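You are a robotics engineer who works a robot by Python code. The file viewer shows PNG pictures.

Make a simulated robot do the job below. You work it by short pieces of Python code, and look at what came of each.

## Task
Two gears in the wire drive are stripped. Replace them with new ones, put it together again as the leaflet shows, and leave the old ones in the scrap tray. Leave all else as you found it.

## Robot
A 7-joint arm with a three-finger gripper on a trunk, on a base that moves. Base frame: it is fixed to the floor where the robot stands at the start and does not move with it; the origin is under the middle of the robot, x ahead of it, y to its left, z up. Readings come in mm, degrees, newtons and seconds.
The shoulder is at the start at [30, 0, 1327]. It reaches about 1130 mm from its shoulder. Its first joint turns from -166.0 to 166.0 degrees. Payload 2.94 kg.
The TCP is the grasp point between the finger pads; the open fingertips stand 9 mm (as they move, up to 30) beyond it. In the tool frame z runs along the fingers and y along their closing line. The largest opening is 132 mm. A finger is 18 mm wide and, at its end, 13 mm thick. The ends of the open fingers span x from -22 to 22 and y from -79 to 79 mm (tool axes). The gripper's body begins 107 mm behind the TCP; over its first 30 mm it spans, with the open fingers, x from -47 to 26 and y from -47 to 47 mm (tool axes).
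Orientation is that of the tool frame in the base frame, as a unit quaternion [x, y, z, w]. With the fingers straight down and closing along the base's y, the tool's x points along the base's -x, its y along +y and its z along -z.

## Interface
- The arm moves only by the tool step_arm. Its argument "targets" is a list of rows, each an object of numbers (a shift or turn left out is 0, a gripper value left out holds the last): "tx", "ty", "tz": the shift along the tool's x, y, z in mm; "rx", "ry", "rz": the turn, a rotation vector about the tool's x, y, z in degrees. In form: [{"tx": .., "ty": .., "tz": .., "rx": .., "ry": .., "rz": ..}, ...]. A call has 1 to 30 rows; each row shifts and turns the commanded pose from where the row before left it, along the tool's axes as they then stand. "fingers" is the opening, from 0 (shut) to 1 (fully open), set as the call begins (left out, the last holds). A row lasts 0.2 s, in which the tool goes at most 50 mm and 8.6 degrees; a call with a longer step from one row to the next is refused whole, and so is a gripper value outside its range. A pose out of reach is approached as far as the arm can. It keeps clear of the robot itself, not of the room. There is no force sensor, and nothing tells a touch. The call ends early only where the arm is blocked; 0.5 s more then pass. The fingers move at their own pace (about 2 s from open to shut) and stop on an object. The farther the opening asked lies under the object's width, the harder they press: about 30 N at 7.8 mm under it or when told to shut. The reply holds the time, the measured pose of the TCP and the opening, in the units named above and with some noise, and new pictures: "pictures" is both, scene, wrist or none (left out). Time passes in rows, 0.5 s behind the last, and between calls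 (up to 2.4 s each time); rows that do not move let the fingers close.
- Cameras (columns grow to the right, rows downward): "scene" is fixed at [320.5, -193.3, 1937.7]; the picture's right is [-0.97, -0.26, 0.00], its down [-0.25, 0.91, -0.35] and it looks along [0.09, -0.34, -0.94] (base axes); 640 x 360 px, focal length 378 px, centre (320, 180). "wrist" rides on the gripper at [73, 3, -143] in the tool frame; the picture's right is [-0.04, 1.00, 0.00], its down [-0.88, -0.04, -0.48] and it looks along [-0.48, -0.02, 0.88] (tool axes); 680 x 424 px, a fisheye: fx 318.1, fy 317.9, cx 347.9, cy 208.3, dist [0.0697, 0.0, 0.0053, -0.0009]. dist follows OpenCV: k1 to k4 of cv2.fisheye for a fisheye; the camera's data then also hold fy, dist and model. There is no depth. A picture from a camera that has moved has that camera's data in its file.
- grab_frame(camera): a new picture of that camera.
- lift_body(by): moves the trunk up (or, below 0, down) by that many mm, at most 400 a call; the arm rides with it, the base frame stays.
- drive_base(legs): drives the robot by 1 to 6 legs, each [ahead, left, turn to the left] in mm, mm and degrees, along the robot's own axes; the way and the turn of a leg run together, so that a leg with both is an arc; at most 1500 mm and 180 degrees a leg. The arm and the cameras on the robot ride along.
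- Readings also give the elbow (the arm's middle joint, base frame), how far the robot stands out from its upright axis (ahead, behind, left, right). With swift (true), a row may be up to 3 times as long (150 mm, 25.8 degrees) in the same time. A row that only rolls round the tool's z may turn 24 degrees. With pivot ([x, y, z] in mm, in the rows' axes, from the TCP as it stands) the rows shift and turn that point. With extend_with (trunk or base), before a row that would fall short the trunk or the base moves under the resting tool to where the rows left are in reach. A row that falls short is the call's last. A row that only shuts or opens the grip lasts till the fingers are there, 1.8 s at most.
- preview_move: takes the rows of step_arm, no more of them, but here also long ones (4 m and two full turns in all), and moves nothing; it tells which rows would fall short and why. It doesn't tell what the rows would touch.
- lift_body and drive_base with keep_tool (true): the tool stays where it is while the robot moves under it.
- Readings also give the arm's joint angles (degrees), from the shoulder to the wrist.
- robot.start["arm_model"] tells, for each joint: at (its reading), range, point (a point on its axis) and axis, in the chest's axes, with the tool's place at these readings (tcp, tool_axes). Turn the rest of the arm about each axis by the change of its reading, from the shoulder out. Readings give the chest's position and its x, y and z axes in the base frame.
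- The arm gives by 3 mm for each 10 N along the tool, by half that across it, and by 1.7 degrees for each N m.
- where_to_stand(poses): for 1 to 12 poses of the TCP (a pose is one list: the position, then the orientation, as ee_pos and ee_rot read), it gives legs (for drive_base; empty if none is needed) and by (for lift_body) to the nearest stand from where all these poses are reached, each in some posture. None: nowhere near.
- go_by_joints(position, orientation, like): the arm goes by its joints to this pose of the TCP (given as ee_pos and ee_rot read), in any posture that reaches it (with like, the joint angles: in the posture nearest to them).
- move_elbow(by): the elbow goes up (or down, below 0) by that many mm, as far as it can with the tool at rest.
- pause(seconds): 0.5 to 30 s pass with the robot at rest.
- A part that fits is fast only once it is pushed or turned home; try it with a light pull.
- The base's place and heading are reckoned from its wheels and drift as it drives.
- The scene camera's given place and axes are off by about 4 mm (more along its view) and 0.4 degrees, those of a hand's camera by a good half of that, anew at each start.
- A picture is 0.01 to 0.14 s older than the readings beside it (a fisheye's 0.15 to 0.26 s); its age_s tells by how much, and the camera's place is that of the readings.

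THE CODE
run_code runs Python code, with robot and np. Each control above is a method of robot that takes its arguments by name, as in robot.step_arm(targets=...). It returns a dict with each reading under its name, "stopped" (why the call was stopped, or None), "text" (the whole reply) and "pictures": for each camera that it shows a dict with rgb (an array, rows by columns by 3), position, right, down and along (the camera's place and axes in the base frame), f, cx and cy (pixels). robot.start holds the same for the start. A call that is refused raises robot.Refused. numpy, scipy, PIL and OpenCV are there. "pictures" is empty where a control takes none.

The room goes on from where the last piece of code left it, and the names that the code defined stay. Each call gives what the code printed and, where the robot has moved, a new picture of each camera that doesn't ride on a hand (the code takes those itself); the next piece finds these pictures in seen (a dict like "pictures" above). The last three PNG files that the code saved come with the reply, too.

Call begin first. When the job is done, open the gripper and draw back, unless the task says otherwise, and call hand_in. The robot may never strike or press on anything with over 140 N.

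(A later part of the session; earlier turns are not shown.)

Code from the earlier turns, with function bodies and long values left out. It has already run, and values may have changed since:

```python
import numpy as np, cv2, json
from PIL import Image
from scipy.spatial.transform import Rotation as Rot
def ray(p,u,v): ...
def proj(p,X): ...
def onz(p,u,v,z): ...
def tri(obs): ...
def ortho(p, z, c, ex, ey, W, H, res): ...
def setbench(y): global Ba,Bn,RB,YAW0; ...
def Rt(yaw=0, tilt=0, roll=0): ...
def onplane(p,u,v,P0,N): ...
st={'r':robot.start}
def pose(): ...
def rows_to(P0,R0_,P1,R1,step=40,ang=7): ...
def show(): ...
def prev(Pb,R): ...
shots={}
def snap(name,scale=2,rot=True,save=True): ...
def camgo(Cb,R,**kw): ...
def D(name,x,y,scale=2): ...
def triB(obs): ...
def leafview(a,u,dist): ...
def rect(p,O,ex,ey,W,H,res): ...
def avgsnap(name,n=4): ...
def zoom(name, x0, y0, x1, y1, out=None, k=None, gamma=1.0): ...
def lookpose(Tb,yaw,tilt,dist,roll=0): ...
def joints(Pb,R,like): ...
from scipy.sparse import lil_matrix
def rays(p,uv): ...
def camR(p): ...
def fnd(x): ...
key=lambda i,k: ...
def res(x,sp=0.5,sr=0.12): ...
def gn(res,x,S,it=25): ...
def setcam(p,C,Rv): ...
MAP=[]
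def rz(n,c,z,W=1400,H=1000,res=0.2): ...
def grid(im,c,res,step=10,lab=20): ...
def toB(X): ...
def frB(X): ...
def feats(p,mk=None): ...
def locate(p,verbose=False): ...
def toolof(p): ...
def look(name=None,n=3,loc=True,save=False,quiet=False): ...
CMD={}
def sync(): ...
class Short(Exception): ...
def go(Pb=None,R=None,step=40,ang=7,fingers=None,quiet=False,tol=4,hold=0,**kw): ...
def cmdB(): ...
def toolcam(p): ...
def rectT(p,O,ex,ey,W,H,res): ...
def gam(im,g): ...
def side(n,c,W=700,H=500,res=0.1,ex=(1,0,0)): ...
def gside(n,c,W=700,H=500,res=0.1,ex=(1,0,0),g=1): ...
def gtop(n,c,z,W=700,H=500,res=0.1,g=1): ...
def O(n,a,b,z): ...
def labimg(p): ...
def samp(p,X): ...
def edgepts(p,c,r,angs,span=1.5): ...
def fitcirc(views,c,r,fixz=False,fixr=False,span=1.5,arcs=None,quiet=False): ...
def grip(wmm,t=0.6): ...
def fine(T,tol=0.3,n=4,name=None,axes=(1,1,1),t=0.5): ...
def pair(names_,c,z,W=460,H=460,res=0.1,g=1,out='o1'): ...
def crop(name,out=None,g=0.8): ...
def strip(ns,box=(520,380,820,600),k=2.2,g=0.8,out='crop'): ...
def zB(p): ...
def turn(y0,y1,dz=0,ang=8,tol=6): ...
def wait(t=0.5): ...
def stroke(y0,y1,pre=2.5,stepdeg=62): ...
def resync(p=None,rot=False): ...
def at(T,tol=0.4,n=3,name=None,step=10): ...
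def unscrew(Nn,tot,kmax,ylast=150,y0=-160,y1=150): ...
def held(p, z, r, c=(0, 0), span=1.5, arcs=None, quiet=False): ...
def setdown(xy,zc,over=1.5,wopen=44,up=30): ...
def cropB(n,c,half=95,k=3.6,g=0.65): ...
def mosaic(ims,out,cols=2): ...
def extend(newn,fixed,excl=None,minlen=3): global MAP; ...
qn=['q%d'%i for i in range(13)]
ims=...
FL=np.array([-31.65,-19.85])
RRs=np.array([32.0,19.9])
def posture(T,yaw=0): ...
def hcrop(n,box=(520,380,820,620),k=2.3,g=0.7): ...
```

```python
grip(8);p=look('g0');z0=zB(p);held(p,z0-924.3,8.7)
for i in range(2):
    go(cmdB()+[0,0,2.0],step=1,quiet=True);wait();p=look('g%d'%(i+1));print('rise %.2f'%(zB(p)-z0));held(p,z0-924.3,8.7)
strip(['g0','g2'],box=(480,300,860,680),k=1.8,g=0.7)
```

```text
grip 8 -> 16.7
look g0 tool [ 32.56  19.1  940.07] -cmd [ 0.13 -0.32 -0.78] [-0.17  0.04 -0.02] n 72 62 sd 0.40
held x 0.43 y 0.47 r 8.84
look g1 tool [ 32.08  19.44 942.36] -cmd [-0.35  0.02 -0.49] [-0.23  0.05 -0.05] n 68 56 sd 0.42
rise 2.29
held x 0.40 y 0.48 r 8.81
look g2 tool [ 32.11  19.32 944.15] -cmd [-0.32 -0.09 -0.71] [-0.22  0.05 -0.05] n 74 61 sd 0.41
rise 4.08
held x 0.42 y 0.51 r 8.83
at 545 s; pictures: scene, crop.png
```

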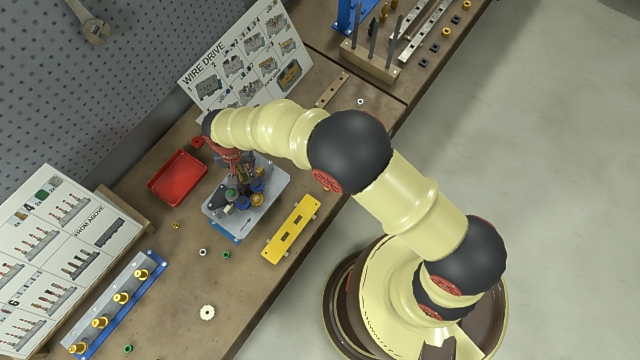

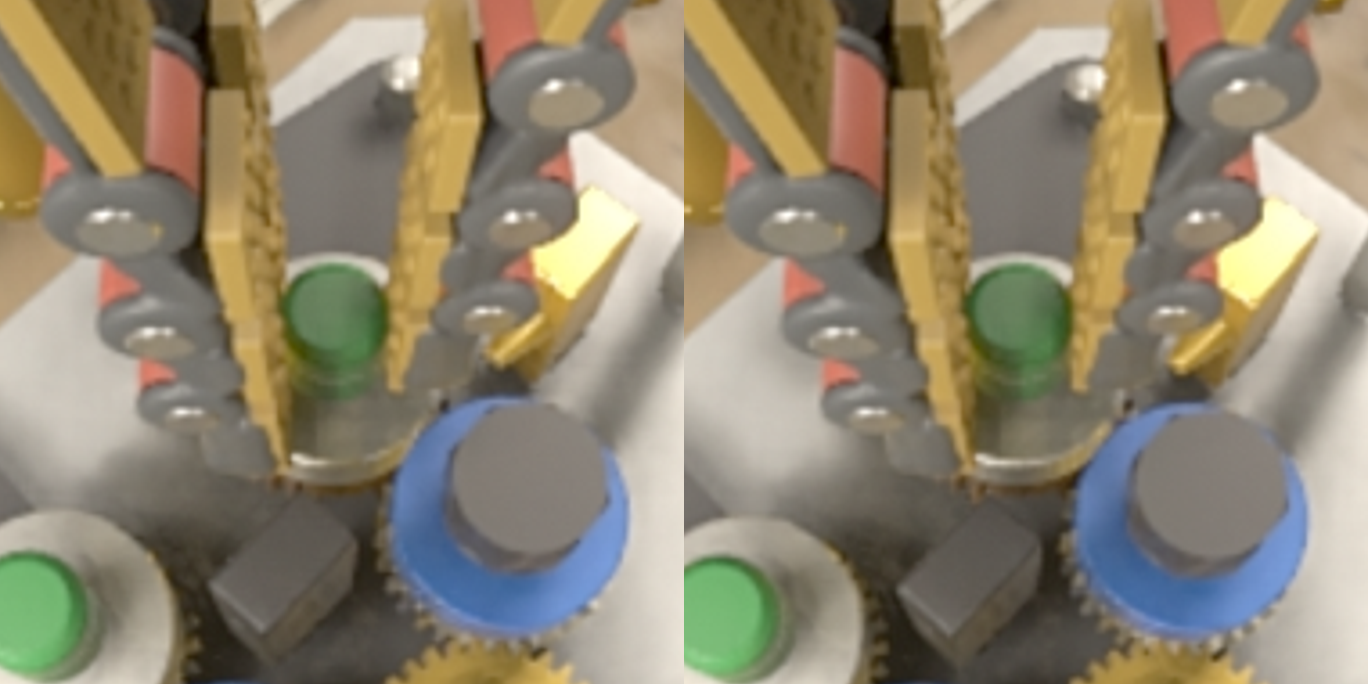

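```python
go(cmdB()+[0,0,7],step=1.5,quiet=True);wait();p=look('g3');print('rise %.2f'%(zB(p)-z0));held(p,z0-924.3,8.7)
fitcirc(['g3'],[*RRs,906.3],19.45,fixz=True,arcs=[(-35,35)])
strip(['g0','g3'],box=(480,300,860,680),k=1.8,g=0.7)
```

```text
look g3 tool [ 32.06  19.38 950.92] -cmd [-0.37 -0.04 -0.93] [-0.22  0.04 -0.04] n 89 69 sd 0.37
rise 10.86
held x 0.42 y 0.52 r 8.82
circle [ 33.01  21.26 906.3 ] r 21.36 med 0.03 16
at 547 s; pictures: scene, crop.png
```

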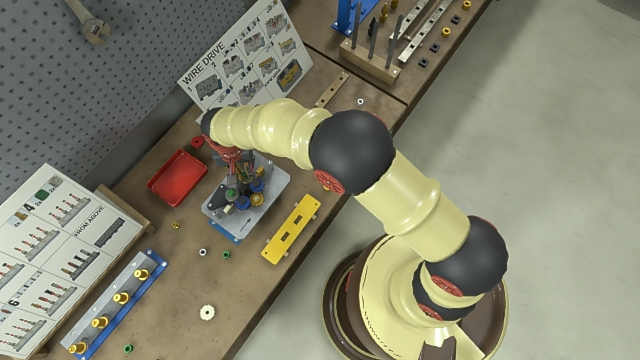

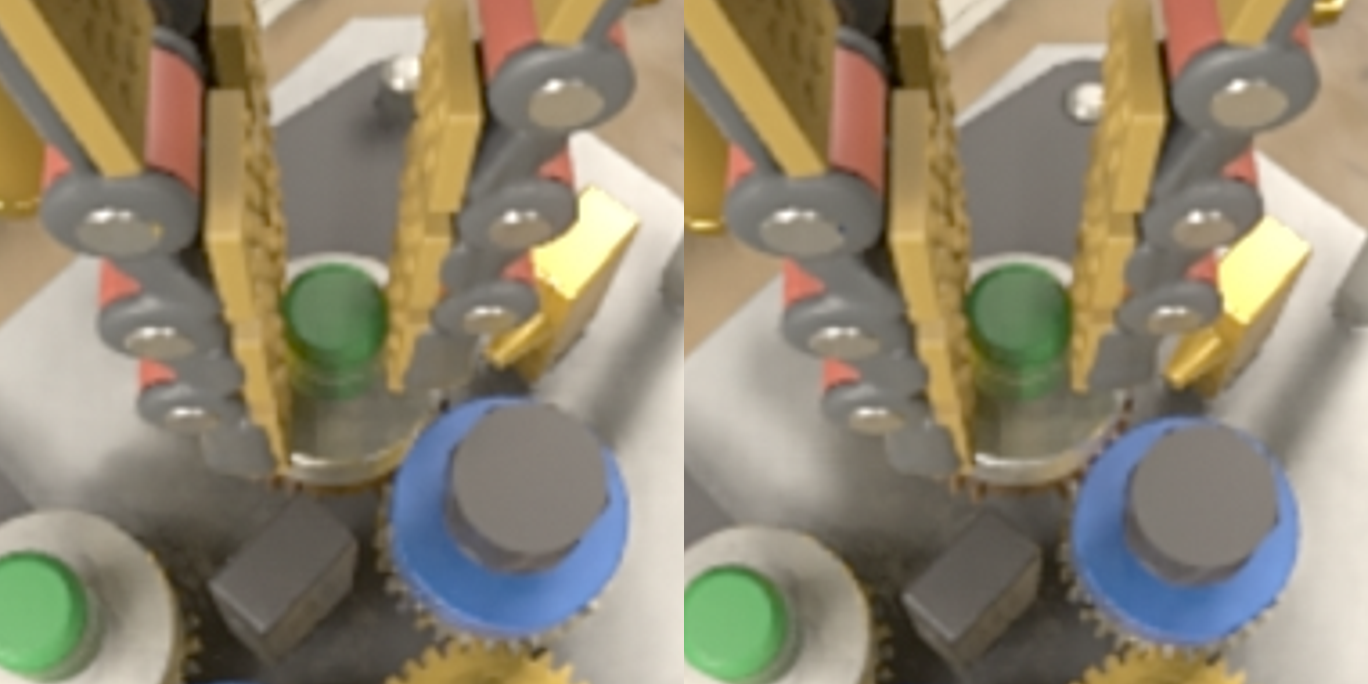

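```python
go(cmdB()+[0,0,-6],step=1,quiet=True);wait();p=look('g4');print('rise %.2f'%(zB(p)-z0))
go(cmdB()+[0,0,-5.5],step=1,quiet=True);wait();p=look('g5');print('rise %.2f'%(zB(p)-z0));held(p,z0-924.3,8.7)
strip(['g0','g5'],box=(400,300,940,700),k=1.3,g=0.7)
```

```text
look g4 tool [ 31.99  19.28 945.08] -cmd [-0.44 -0.14 -0.77] [-0.18  0.02 -0.02] n 68 57 sd 0.45
rise 5.01
look g5 tool [ 32.08  19.26 940.36] -cmd [-0.35 -0.16  0.  ] [-0.19  0.03 -0.02] n 75 66 sd 0.34
rise 0.29
held x 0.45 y 0.49 r 8.82
at 551 s; pictures: scene, crop.png
```

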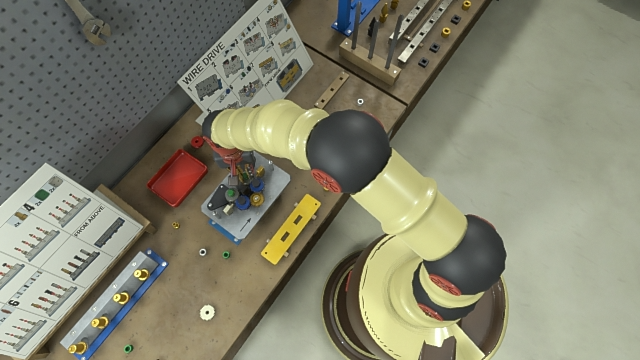

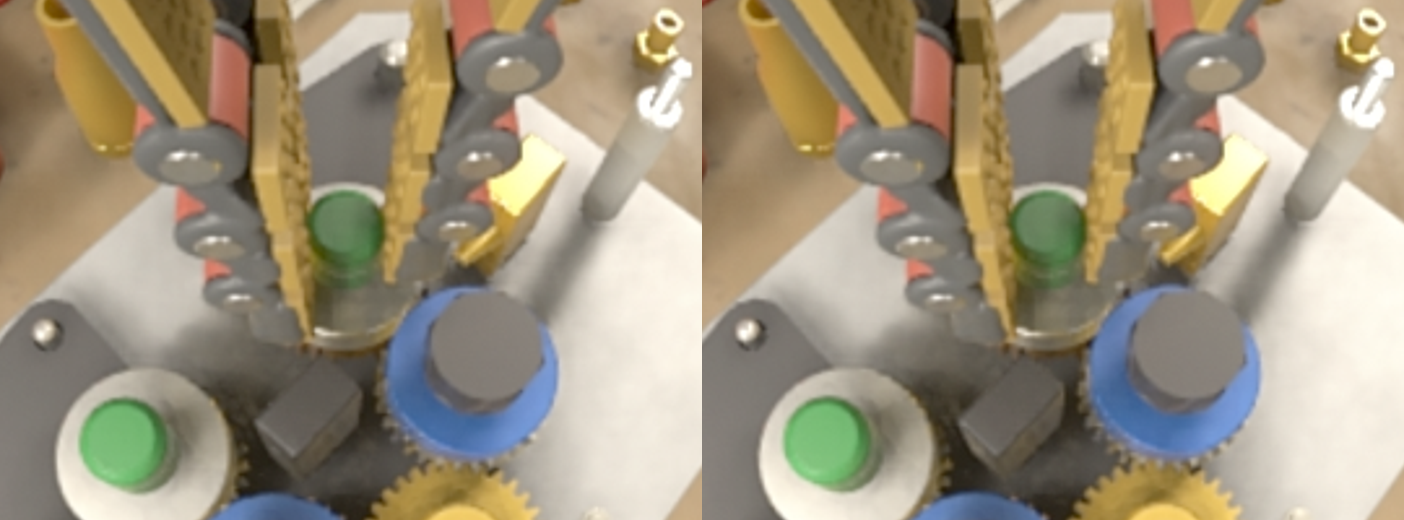

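```python
go(cmdB()+[0,0,-1.5],step=1,quiet=True);wait();look()
grip(25);go([*RRs,975],step=10,quiet=True);turn(-45,-160);wait();resync()
at([*RRs,960],n=2);p=at([*RRs,946.3],name='a',tol=0.35,n=4)
grip(8);p=look('g0');z0=zB(p);held(p,z0-924.3,8.7)
for y in (-130,-100,-70,-40,-10,20):
    go(None,Rt(y),ang=6,quiet=True);wait();p=look('y%d'%y,n=2);print(y,'rise %.2f'%(zB(p)-z0),st['r']['width']);held(p,z0-924.3,8.7)
strip(['g0','y-100','y-40','y20'],box=(480,300,860,680),k=1.8,g=0.7)
```

```text
look None tool [ 32.02  19.15 939.96] -cmd [-0.41 -0.27  1.1 ] [-0.16 -0.01 -0.02] n 77 61 sd 0.39
grip 25 -> 25.1
look None tool [ 31.59  19.25 974.9 ] -cmd [-0.41 -0.65 -0.1 ] [-0.24  0.14  0.22] n 119 92 sd 0.46
  fine err [-0.42 -0.25  0.55] n 83 sd 0.45
  fine err [-0.49 -0.22  0.47] n 80 sd 0.46
  fine err [ 0.69 -0.19 -0.66] n 72 sd 0.41
  fine err [ 0.65 -0.1   0.06] n 76 sd 0.39
  fine err [ 0.04 -0.49 -0.19] n 83 sd 0.38
  fine err [-0.37  0.51 -0.4 ] n 68 sd 0.41
grip 8 -> 16.9
look g0 tool [ 32.37  19.04 945.94] -cmd [ 0.   -0.35 -0.76] [-0.36  0.09 -0.32] n 95 74 sd 0.39
held x 0.94 y 0.27 r 8.25
look y-130 tool [ 32.23  19.67 945.82] -cmd [-0.14  0.28 -0.88] [-0.26  0.14 -0.08] n 178 152 sd 0.27
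-130 rise -0.12 16.9
held x 0.56 y 0.41 r 8.33
look y-100 tool [ 33.06  19.16 946.04] -cmd [ 0.69 -0.23 -0.66] [-0.08  0.38 -0.17] n 89 78 sd 0.29
-100 rise 0.11 16.9
held x 0.55 y 0.31 r 8.50
look y-70 tool [ 32.21  20.29 945.82] -cmd [-0.15  0.9  -0.88] [-0.08  0.27 -0.29] n 27 19 sd 0.54
-70 rise -0.12 16.9
held x 0.53 y 0.37 r 8.47
look y-40 tool [ 33.07  19.41 945.93] -cmd [ 0.7   0.02 -0.77] [ 0.01  0.28 -0.36] n 93 79 sd 0.33
-40 rise -0.01 16.9
held x 1.14 y 0.46 r 8.80
look y-10 tool [ 32.79  19.72 945.87] -cmd [ 0.42  0.33 -0.83] [-0.11 -0.02  0.02] n 139 105 sd 0.23
-10 rise -0.06 16.9
held x 1.19 y 0.65 r 8.81
look y20 tool [ 32.68  19.64 945.91] -cmd [ 0.32  0.25 -0.79] [ 0.   -0.03 -0.26] n 157 142 sd 0.22
20 rise -0.03 16.9
held x 0.60 y 0.27 r 8.41
at 578 s; pictures: scene, crop.png
```

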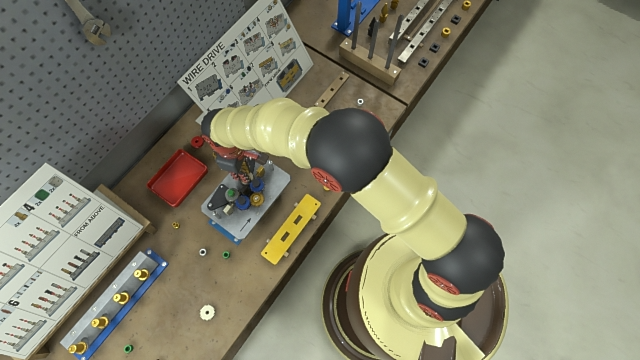

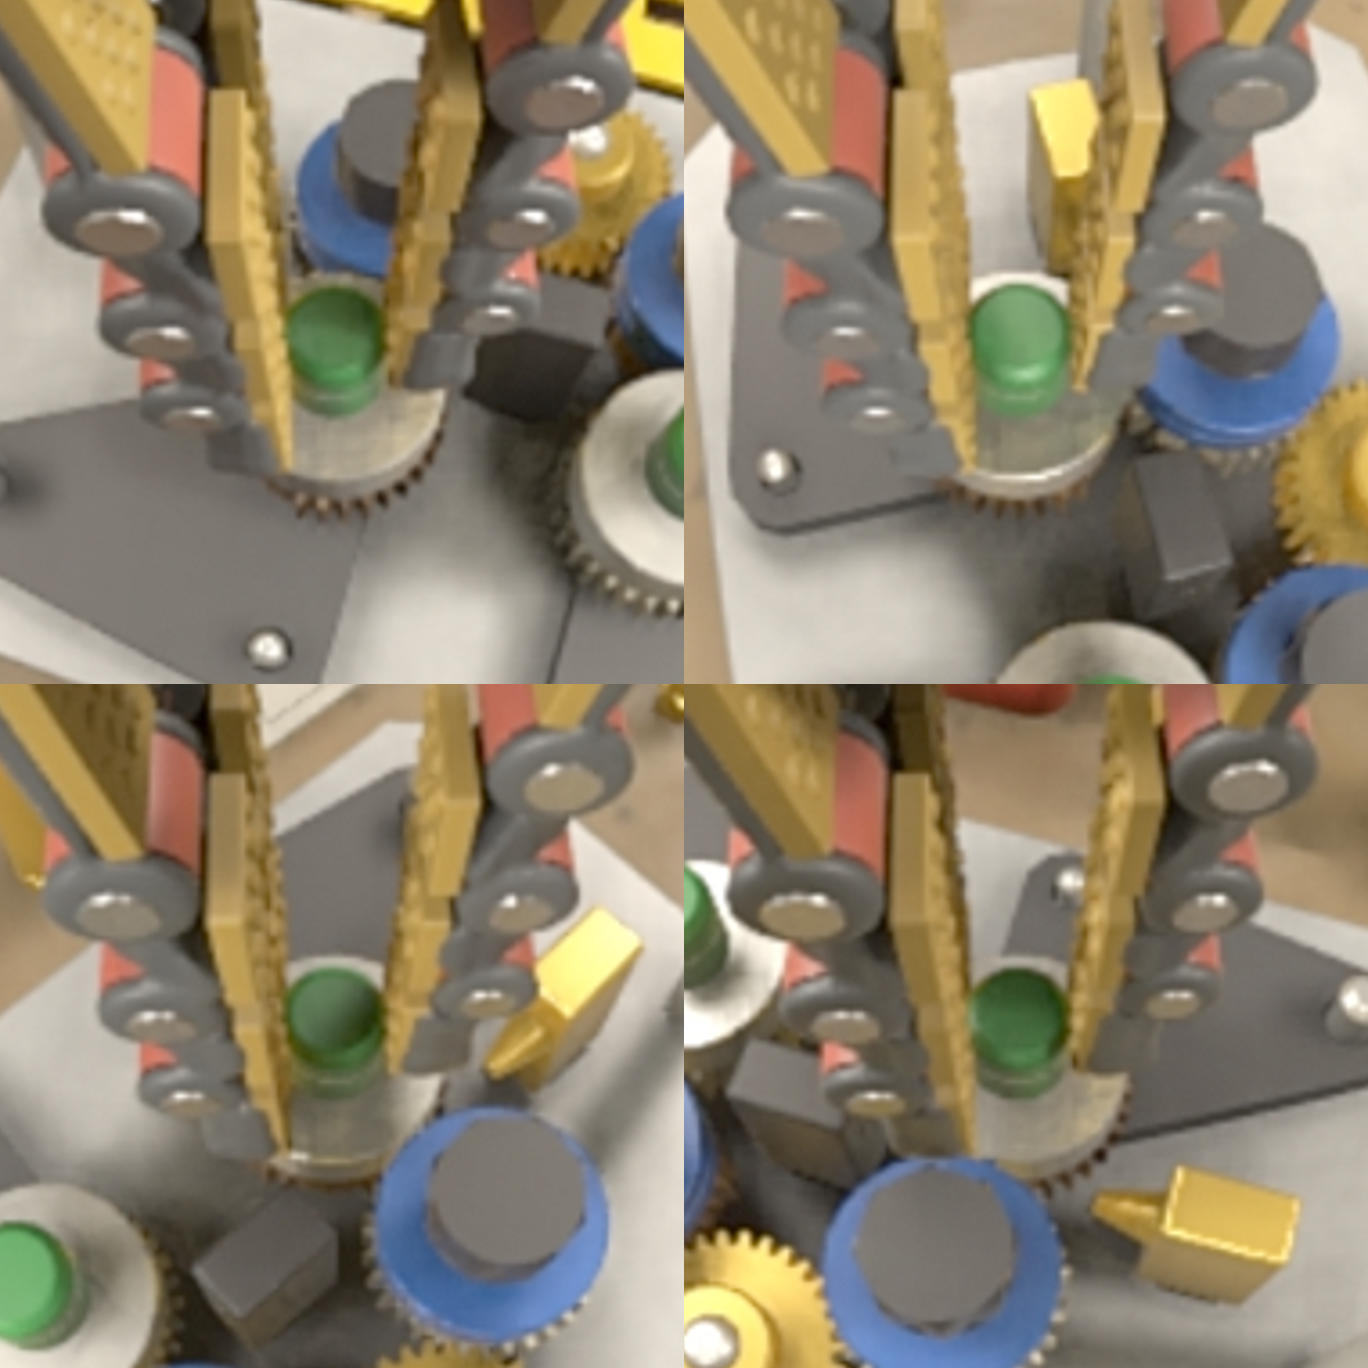

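```python
def rollz(p,c=RRs,arcs=[(-30,30)]):
    # height of the roll's top from its near edge, taking its axis as known
    best=[]
    cb=toB(p['position']);az=np.degrees(np.arctan2(cb[1]-c[1],cb[0]-c[0]))
    zs=np.arange(903,922,0.1);th=np.radians(az+np.arange(-25,26,2.5))
    X=np.stack([c[0]+19.45*np.cos(th)[None]+0*zs[:,None],c[1]+19.45*np.sin(th)[None]+0*zs[:,None],zs[:,None]+0*th[None]],-1)
    v=samp(p,X).mean(1);return zs,v
go(None,Rt(-20),ang=6,quiet=True);wait();look('t0')
go(cmdB()+[0,0,4.5],step=1,quiet=True);wait();p=look('t1');print('rise %.2f'%(zB(p)-z0))
for k in range(2):
    go(None,Rt(-80),ang=8,quiet=True);go(None,Rt(-20),ang=8,quiet=True)
wait();p=look('t2');print('rise %.2f'%(zB(p)-z0))
strip(['t0','t1','t2'],box=(480,330,900,700),k=1.7,g=0.7)
```

```text
look t0 tool [ 32.45  19.55 946.05] -cmd [ 0.09  0.16 -0.65] [ 0.05  0.17 -0.26] n 84 65 sd 0.36
look t1 tool [ 32.77  19.11 949.6 ] -cmd [ 0.4  -0.28 -1.6 ] [ 0.1   0.2  -0.19] n 82 60 sd 0.35
rise 3.66
look t2 tool [ 32.75  19.64 949.48] -cmd [ 0.38  0.25 -1.72] [-0.17  0.06  0.01] n 81 64 sd 0.34
rise 3.54
at 591 s; pictures: scene, crop.png
```

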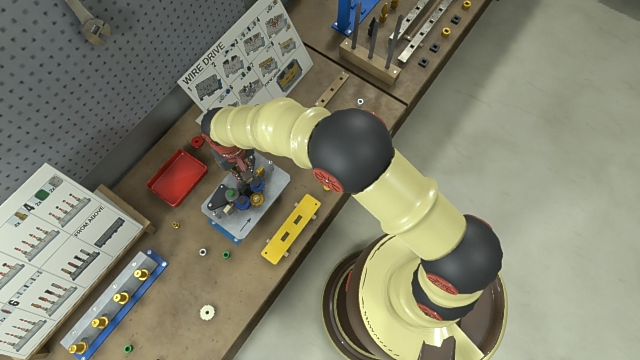

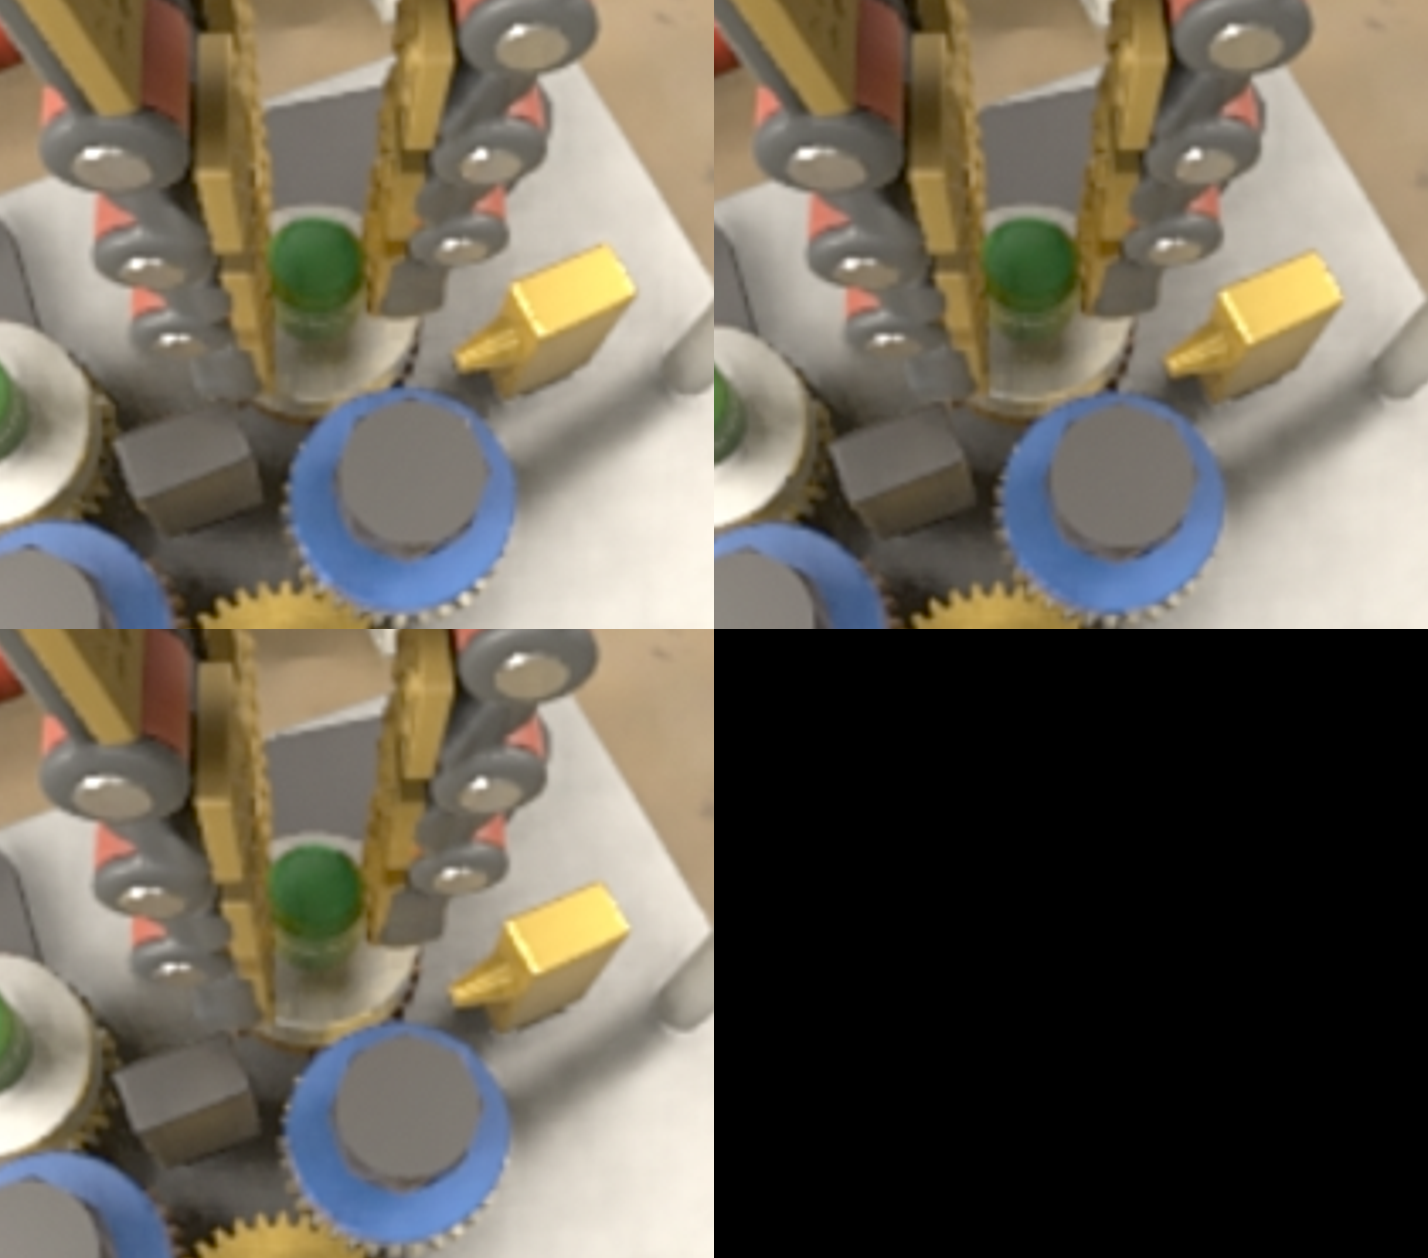

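```python
go(cmdB()+[0,0,-6],step=1,quiet=True);wait();look()
grip(24);go(None,Rt(-45),quiet=True);resync()
p=at([*RRs,939.5],name='a',tol=0.4,n=3,step=3)
grip(6);p=look('g0');z0=zB(p);c0=cmdB();b0=toB(p['tool'][0])
d=np.array([np.cos(np.radians(315)),np.sin(np.radians(315)),0])
go(c0+2.5*d,step=1,quiet=True);wait();p=look('g1');print('moved',toB(p['tool'][0])-b0)
for i,dz in enumerate((2,4.5)):
    go(c0+2.5*d+[0,0,dz],step=1,quiet=True);wait();p=look('g%d'%(i+2));print('moved',toB(p['tool'][0])-b0)
strip(['g0','g1','g2','g3'],box=(480,300,860,680),k=1.8,g=0.7)
```

```text
look None tool [ 32.43  19.46 946.05] -cmd [0.06 0.07 0.84] [-0.12 -0.03 -0.02] n 92 74 sd 0.33
grip 24 -> 23.7
look None tool [ 31.92  19.08 944.85] -cmd [-0.44 -0.31 -0.35] [-0.11  0.27 -0.03] n 66 53 sd 0.41
  fine err [ 0.1  -0.35  0.05] n 56 sd 0.40
grip 6 -> 16.8
look g0 tool [ 32.19  20.23 939.37] -cmd [ 0.3  -0.03 -0.08] [-0.08  0.11 -0.03] n 69 58 sd 0.40
look g1 tool [ 33.21  19.31 939.44] -cmd [-0.45  0.82 -0.01] [0.1  0.18 0.05] n 75 62 sd 0.37
moved [ 1.02 -0.92  0.07]
look g2 tool [ 33.54  19.24 939.8 ] -cmd [-0.13  0.76 -1.65] [0.14 0.28 0.06] n 71 60 sd 0.40
moved [ 1.34 -0.98  0.43]
look g3 tool [ 33.77  19.29 941.71] -cmd [ 0.1   0.8  -2.24] [0.12 0.37 0.04] n 71 60 sd 0.41
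moved [ 1.57 -0.94  2.34]
at 602 s; pictures: scene, crop.png
```

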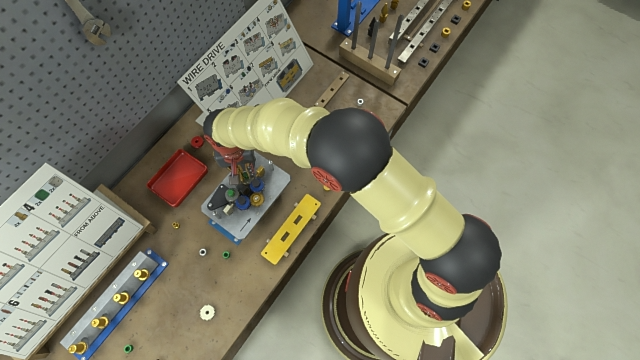

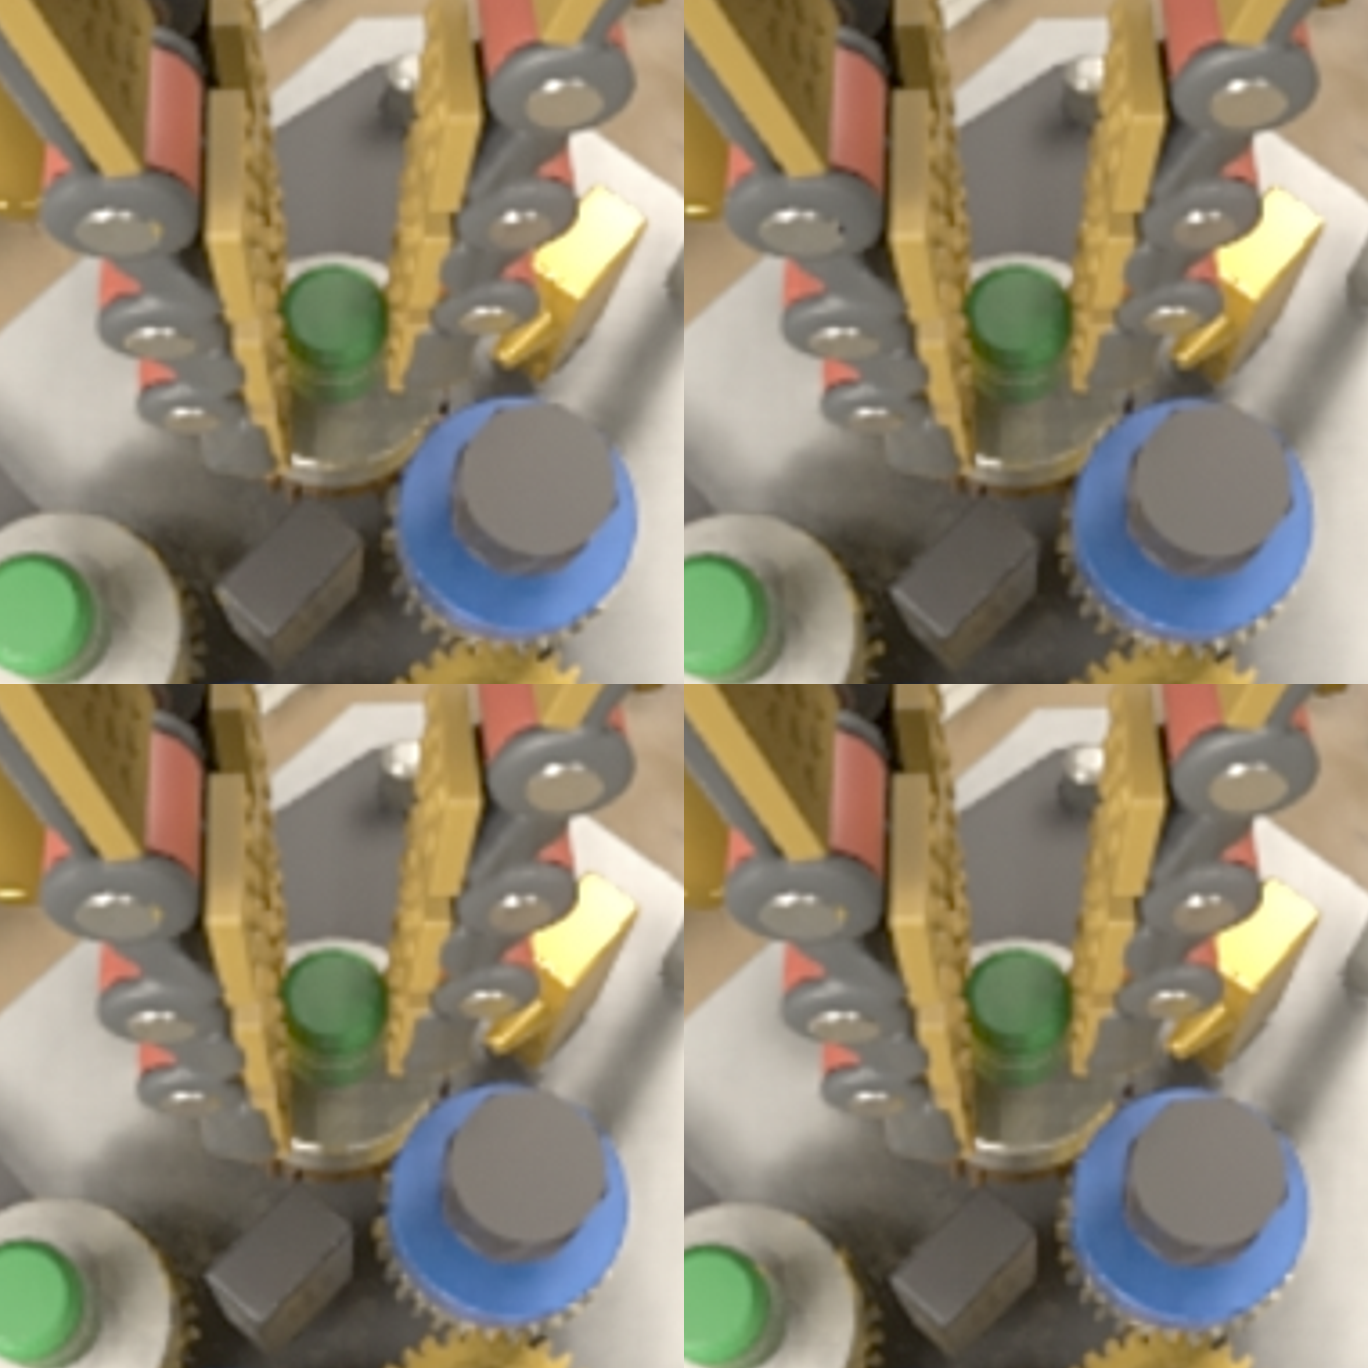

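```python
go(c0+[0,0,-1],step=1,quiet=True);wait();p=look('g0',quiet=True);print('moved',toB(p['tool'][0])-b0)
go(c0+5*d+[0,0,-1],step=1,quiet=True);wait();p=look('g1');print('moved',toB(p['tool'][0])-b0)
for i,dz in enumerate((3,5,7)):
    go(c0+5*d+[0,0,dz],step=1,quiet=True,tol=9);wait();p=look('g%d'%(i+2));print('moved',toB(p['tool'][0])-b0,st['r']['width'])
strip(['g1','g2','g3','g4'],box=(480,300,860,680),k=1.8,g=0.7)
```

```text
moved [ 0.41 -0.09  0.06]
look g1 tool [ 33.28  19.04 939.36] -cmd [-2.15  2.32  0.91] [0.26 0.25 0.08] n 71 60 sd 0.36
moved [ 1.09 -1.19 -0.01]
look g2 tool [ 33.87  19.1  940.54] -cmd [-1.56  2.38 -1.91] [0.31 0.54 0.02] n 69 52 sd 0.40
moved [ 1.68 -1.13  1.16] 16.8
look g3 tool [ 34.22  19.18 941.95] -cmd [-1.21  2.46 -2.5 ] [ 0.23  0.48 -0.05] n 79 62 sd 0.36
moved [ 2.02 -1.05  2.58] 16.5
look g4 tool [ 34.5   19.18 943.29] -cmd [-0.93  2.46 -3.16] [ 0.22  0.53 -0.04] n 84 67 sd 0.37
moved [ 2.31 -1.04  3.92] 16.5
at 610 s; pictures: scene, crop.png
```

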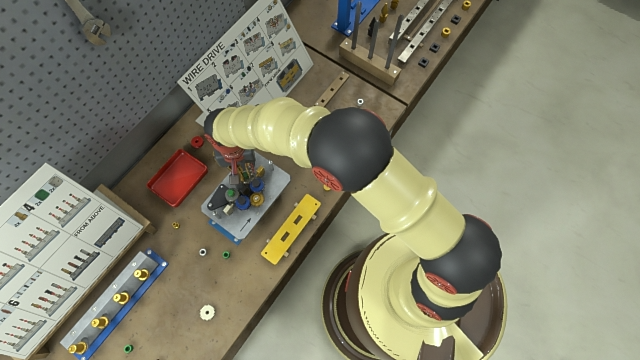

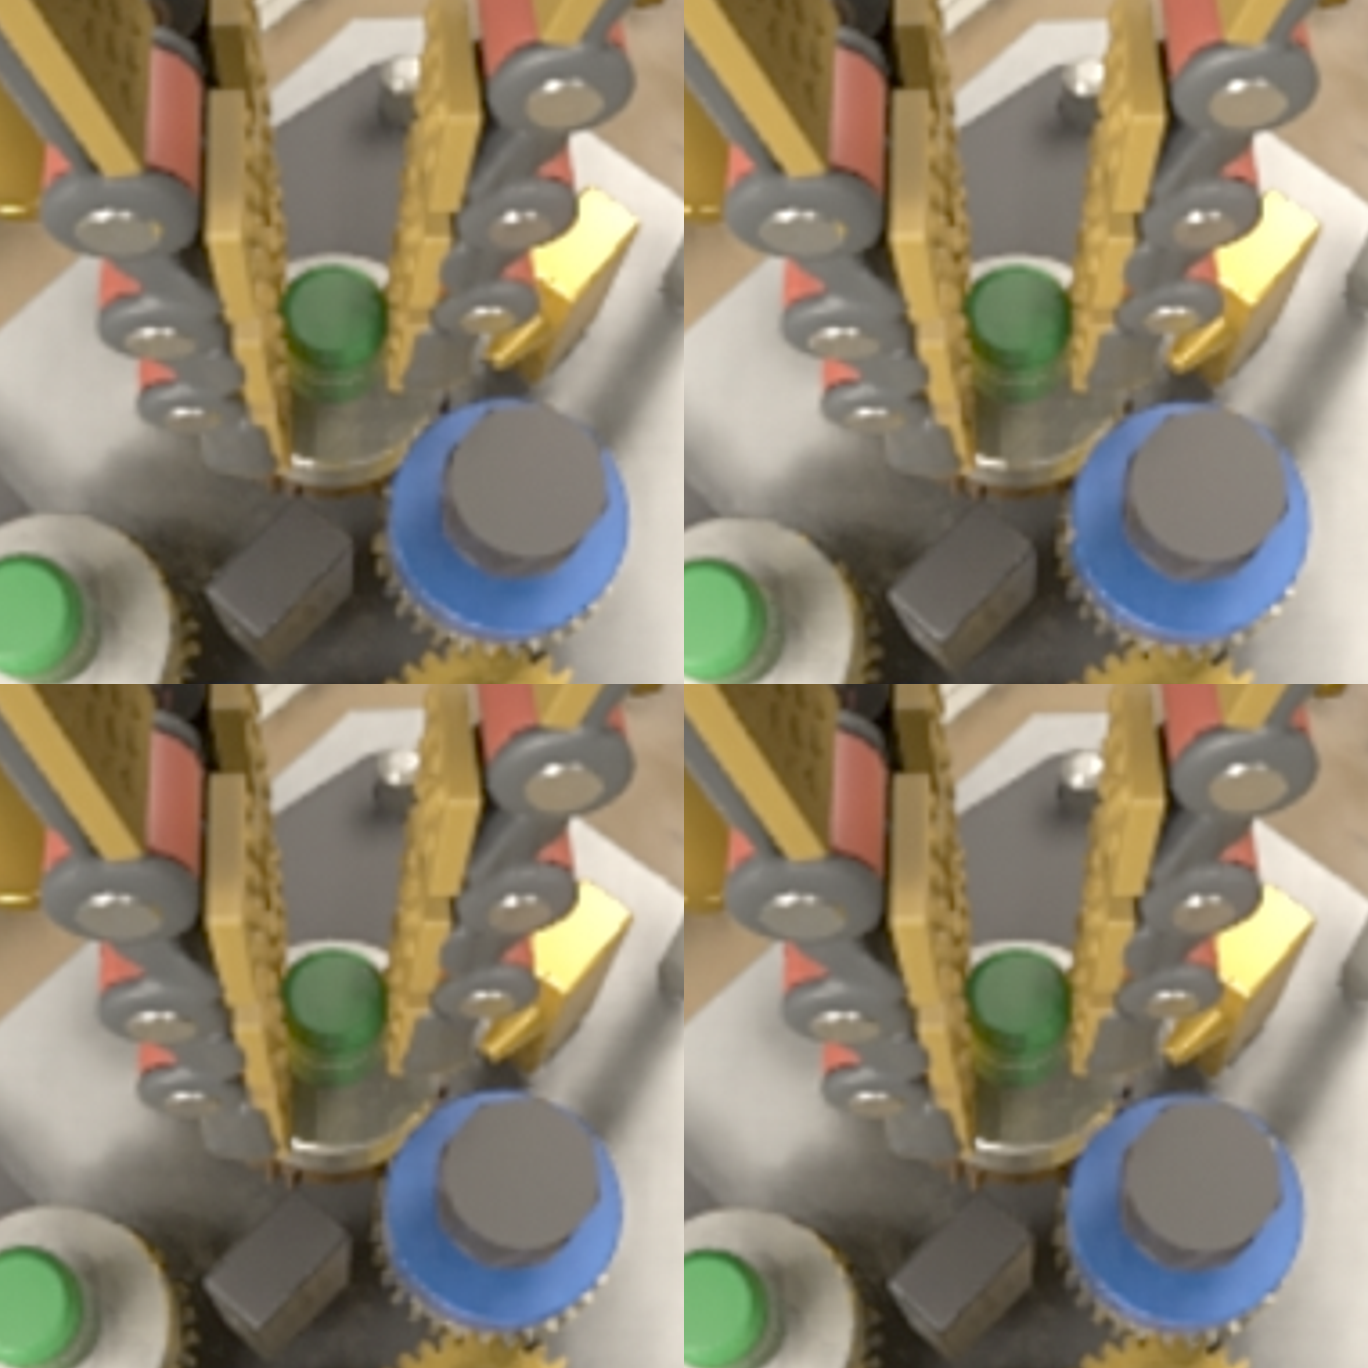

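```python
for i,dz in enumerate((9,11,13)):
    go(c0+5*d+[0,0,dz],step=1,quiet=True,tol=10);wait();p=look('g%d'%(i+5));m=toB(p['tool'][0])-b0;print('moved',m,'lag %.1f'%(dz-m[2]),st['r']['width'])
    if dz-m[2]<2 or dz-m[2]>6: break
strip(['g4']+['g%d'%(j+5) for j in range(i+1)],box=(480,300,860,680),k=1.8,g=0.7)
```

```text
look g5 tool [ 34.93  17.34 947.64] -cmd [-0.51  0.62 -0.81] [-0.08  0.15 -0.01] n 83 64 sd 0.40
moved [ 2.73 -2.89  8.27] lag 0.7 16.5
at 611 s; pictures: scene, crop.png
```

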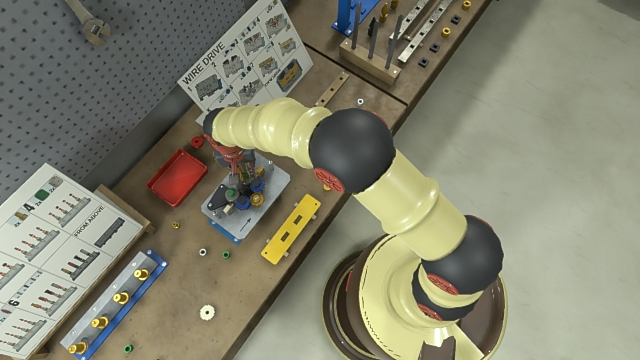

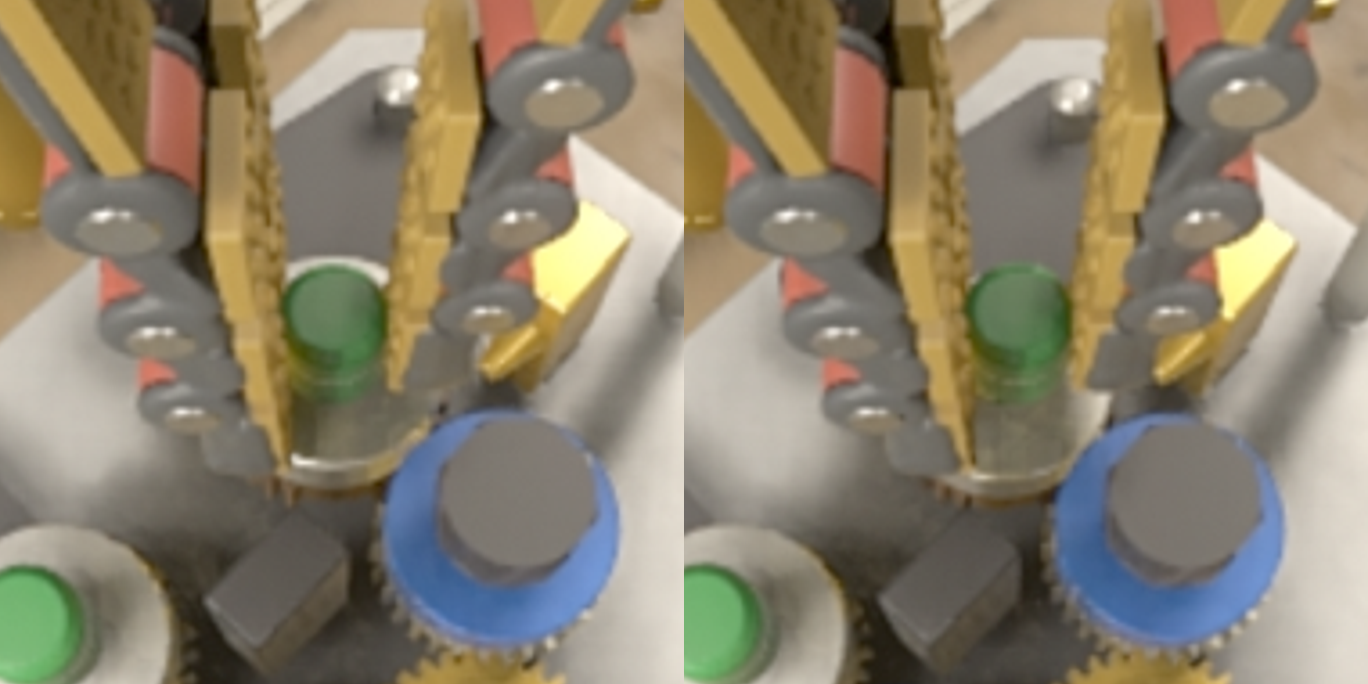

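```python
go(c0+1.0*d+[0,0,9.5],step=1,quiet=True);go(c0+1.0*d+[0,0,30],step=3,quiet=True);wait();p=look('a')
HG,_=held(p,z0-924.3,8.7);print('grip z',z0)
go([0,-35,990],Rt(0));wait();resync(look('b'))
strip(['a','b'],box=(440,300,900,720),k=1.5,g=0.7)
```

```text
look a tool [ 33.05  20.49 968.15] -cmd [ 0.44  0.94 -1.3 ] [-0.1   0.12 -0.  ] n 105 90 sd 0.37
held x 0.93 y 0.36 r 8.67
grip z 939.3732943595298
go [ -0. -35. 990.] err [-0.32  0.97 -2.6 ] [-0.13  0.09 -0.19] w 16.5 j [0.4, 43.5, 3.9] t 616.3
look b tool [ -0.86 -35.07 988.94] -cmd [-0.86 -0.07 -1.06] [-0.06  0.19 -0.28] n 243 225 sd 0.18
at 617 s; pictures: scene, crop.png
```

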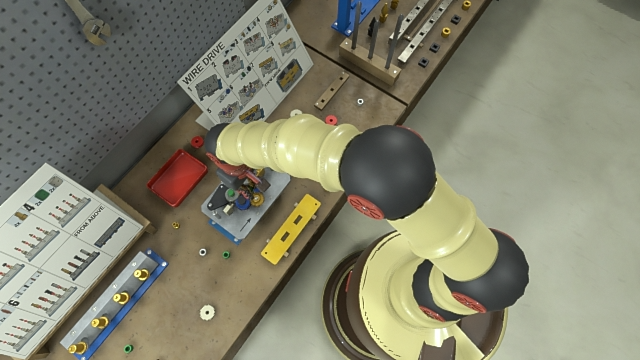

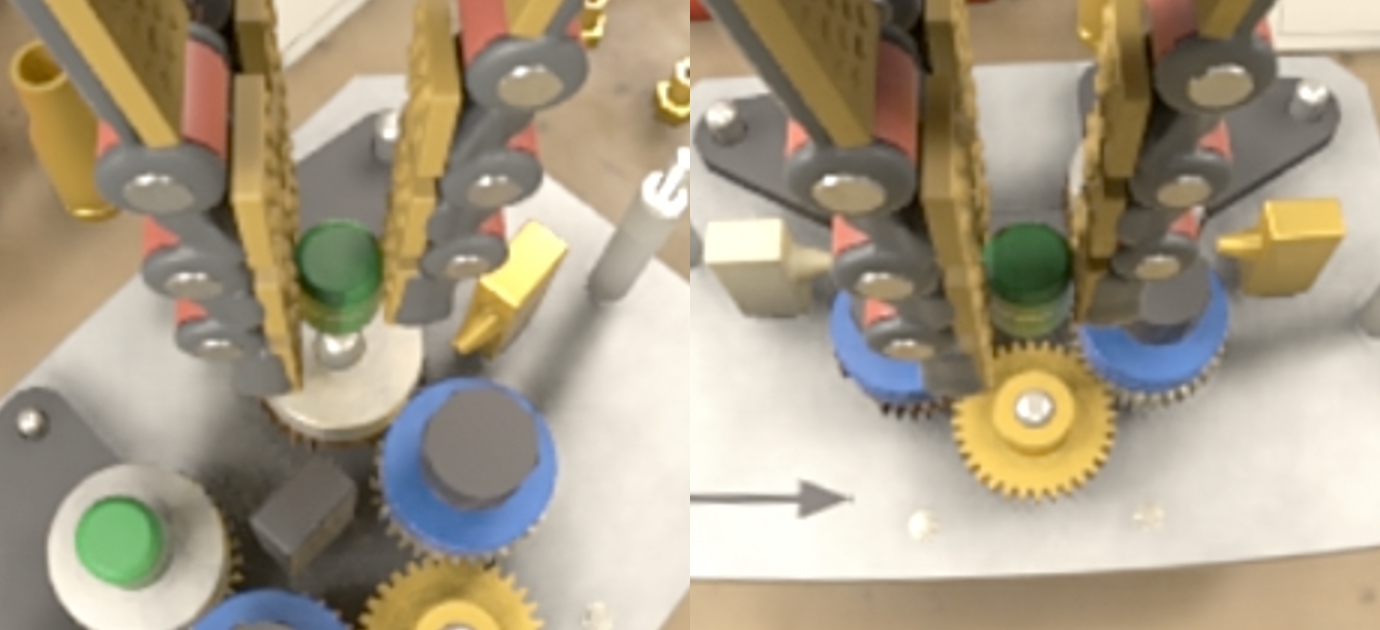

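```python
PG=np.array([-170,-182]);PK=np.array([-240,-182]);PB=np.array([-220,-112]);PS=np.array([335,-165])
go([*PG,990]);go([*PG,880],step=30);wait();p=resync(look('c',save=True))
```

```text
go [-170. -182.  990.] err [-0.19 -0.07 -1.2 ] [-0.13  0.09 -0.3 ] w 16.5 j [0.4, 38.7, 29.1] t 618.5
go [-170. -182.  880.] err [2.12 2.31 0.7 ] [-0.13  0.09 -0.3 ] w 16.5 j [0.5, 25.8, 28.7] t 620.3
look c tool [-169.26 -180.77  880.9 ] -cmd [0.74 1.23 0.9 ] [ 0.07  0.15 -0.27] n 51 43 sd 0.46
at 621 s; pictures: scene, c.png
```

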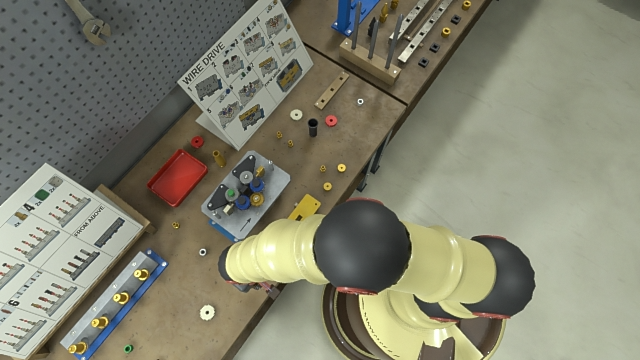

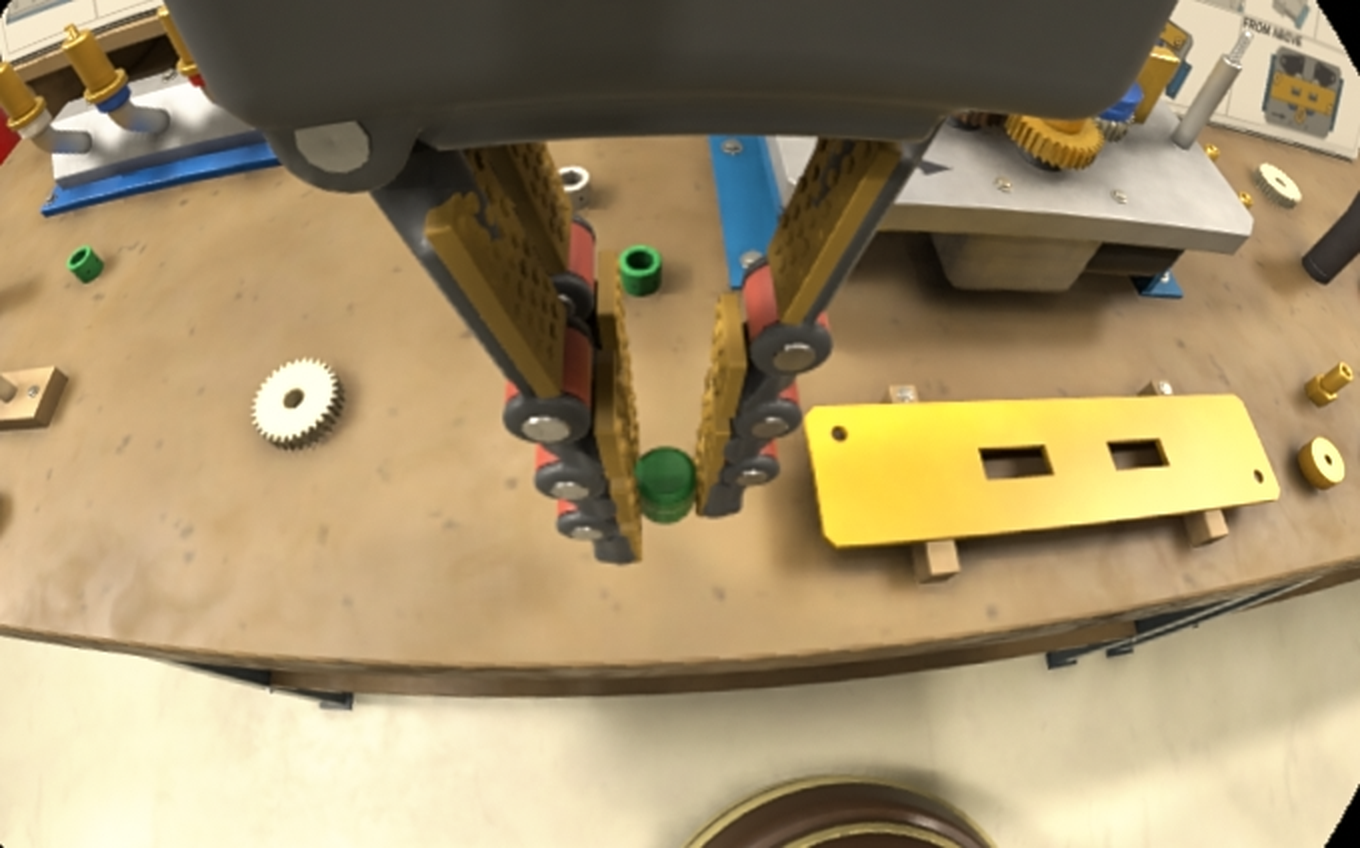

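```python
PG=np.array([-170,-176]);PK=np.array([-240,-176]);PB=np.array([-220,-108])
setdown(PG,832.4,over=1.5,wopen=30,up=30);wait();look('a')
strip(['down','rel','a'],box=(540,400,800,620),k=2.4,g=0.7,out='o1')
go([*PG,990],step=30);grip(32);go([*FL,985],Rt(20));wait();resync(look('b'))
at([*FL,962],n=2);p=at([*FL,946.0],name='a',tol=0.35,n=4)
strip(['a'],box=(440,300,900,700),k=2.6,g=0.7)
```

```text
z off -0.98 18
look down tool [-170.55 -175.27  833.38] -cmd [-0.55  0.73  1.5 ] [-0.05  0.01 -0.29] n 17 15 sd 0.48
grip 30 -> 30.3
look rel tool [-171.06 -175.53  831.79] -cmd [-1.06  0.47 -0.08] [-0.04 -0.06  0.21] n 17 16 sd 0.48
look a tool [-171.33 -175.16  861.94] -cmd [-1.33  0.84  0.06] [-0.09 -0.08  0.21] n 24 22 sd 0.50
go [-170. -176.  990.] err [-0.75 -0.39 -2.7 ] [0.   0.   0.17] w 30.3 j [0.1, 38.3, 28.6] t 628.6
grip 32 -> 31.5
go [-31.65 -19.85 985.  ] err [ 0.95  0.34 -2.7 ] [-0.04  0.11 -0.13] w 31.5 j [0.2, 43.4, -12.9] t 632.2
look b tool [-31.61 -19.3  983.45] -cmd [ 0.04  0.55 -1.55] [-0.03  0.1  -0.13] n 186 171 sd 0.26
  fine err [-0.01  1.19 -1.09] n 175 sd 0.23
  fine err [ 0.26  0.22 -0.54] n 166 sd 0.24
  fine err [-0.3  -0.25 -0.21] n 166 sd 0.22
at 637 s; pictures: scene, o1.png, crop.png
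```

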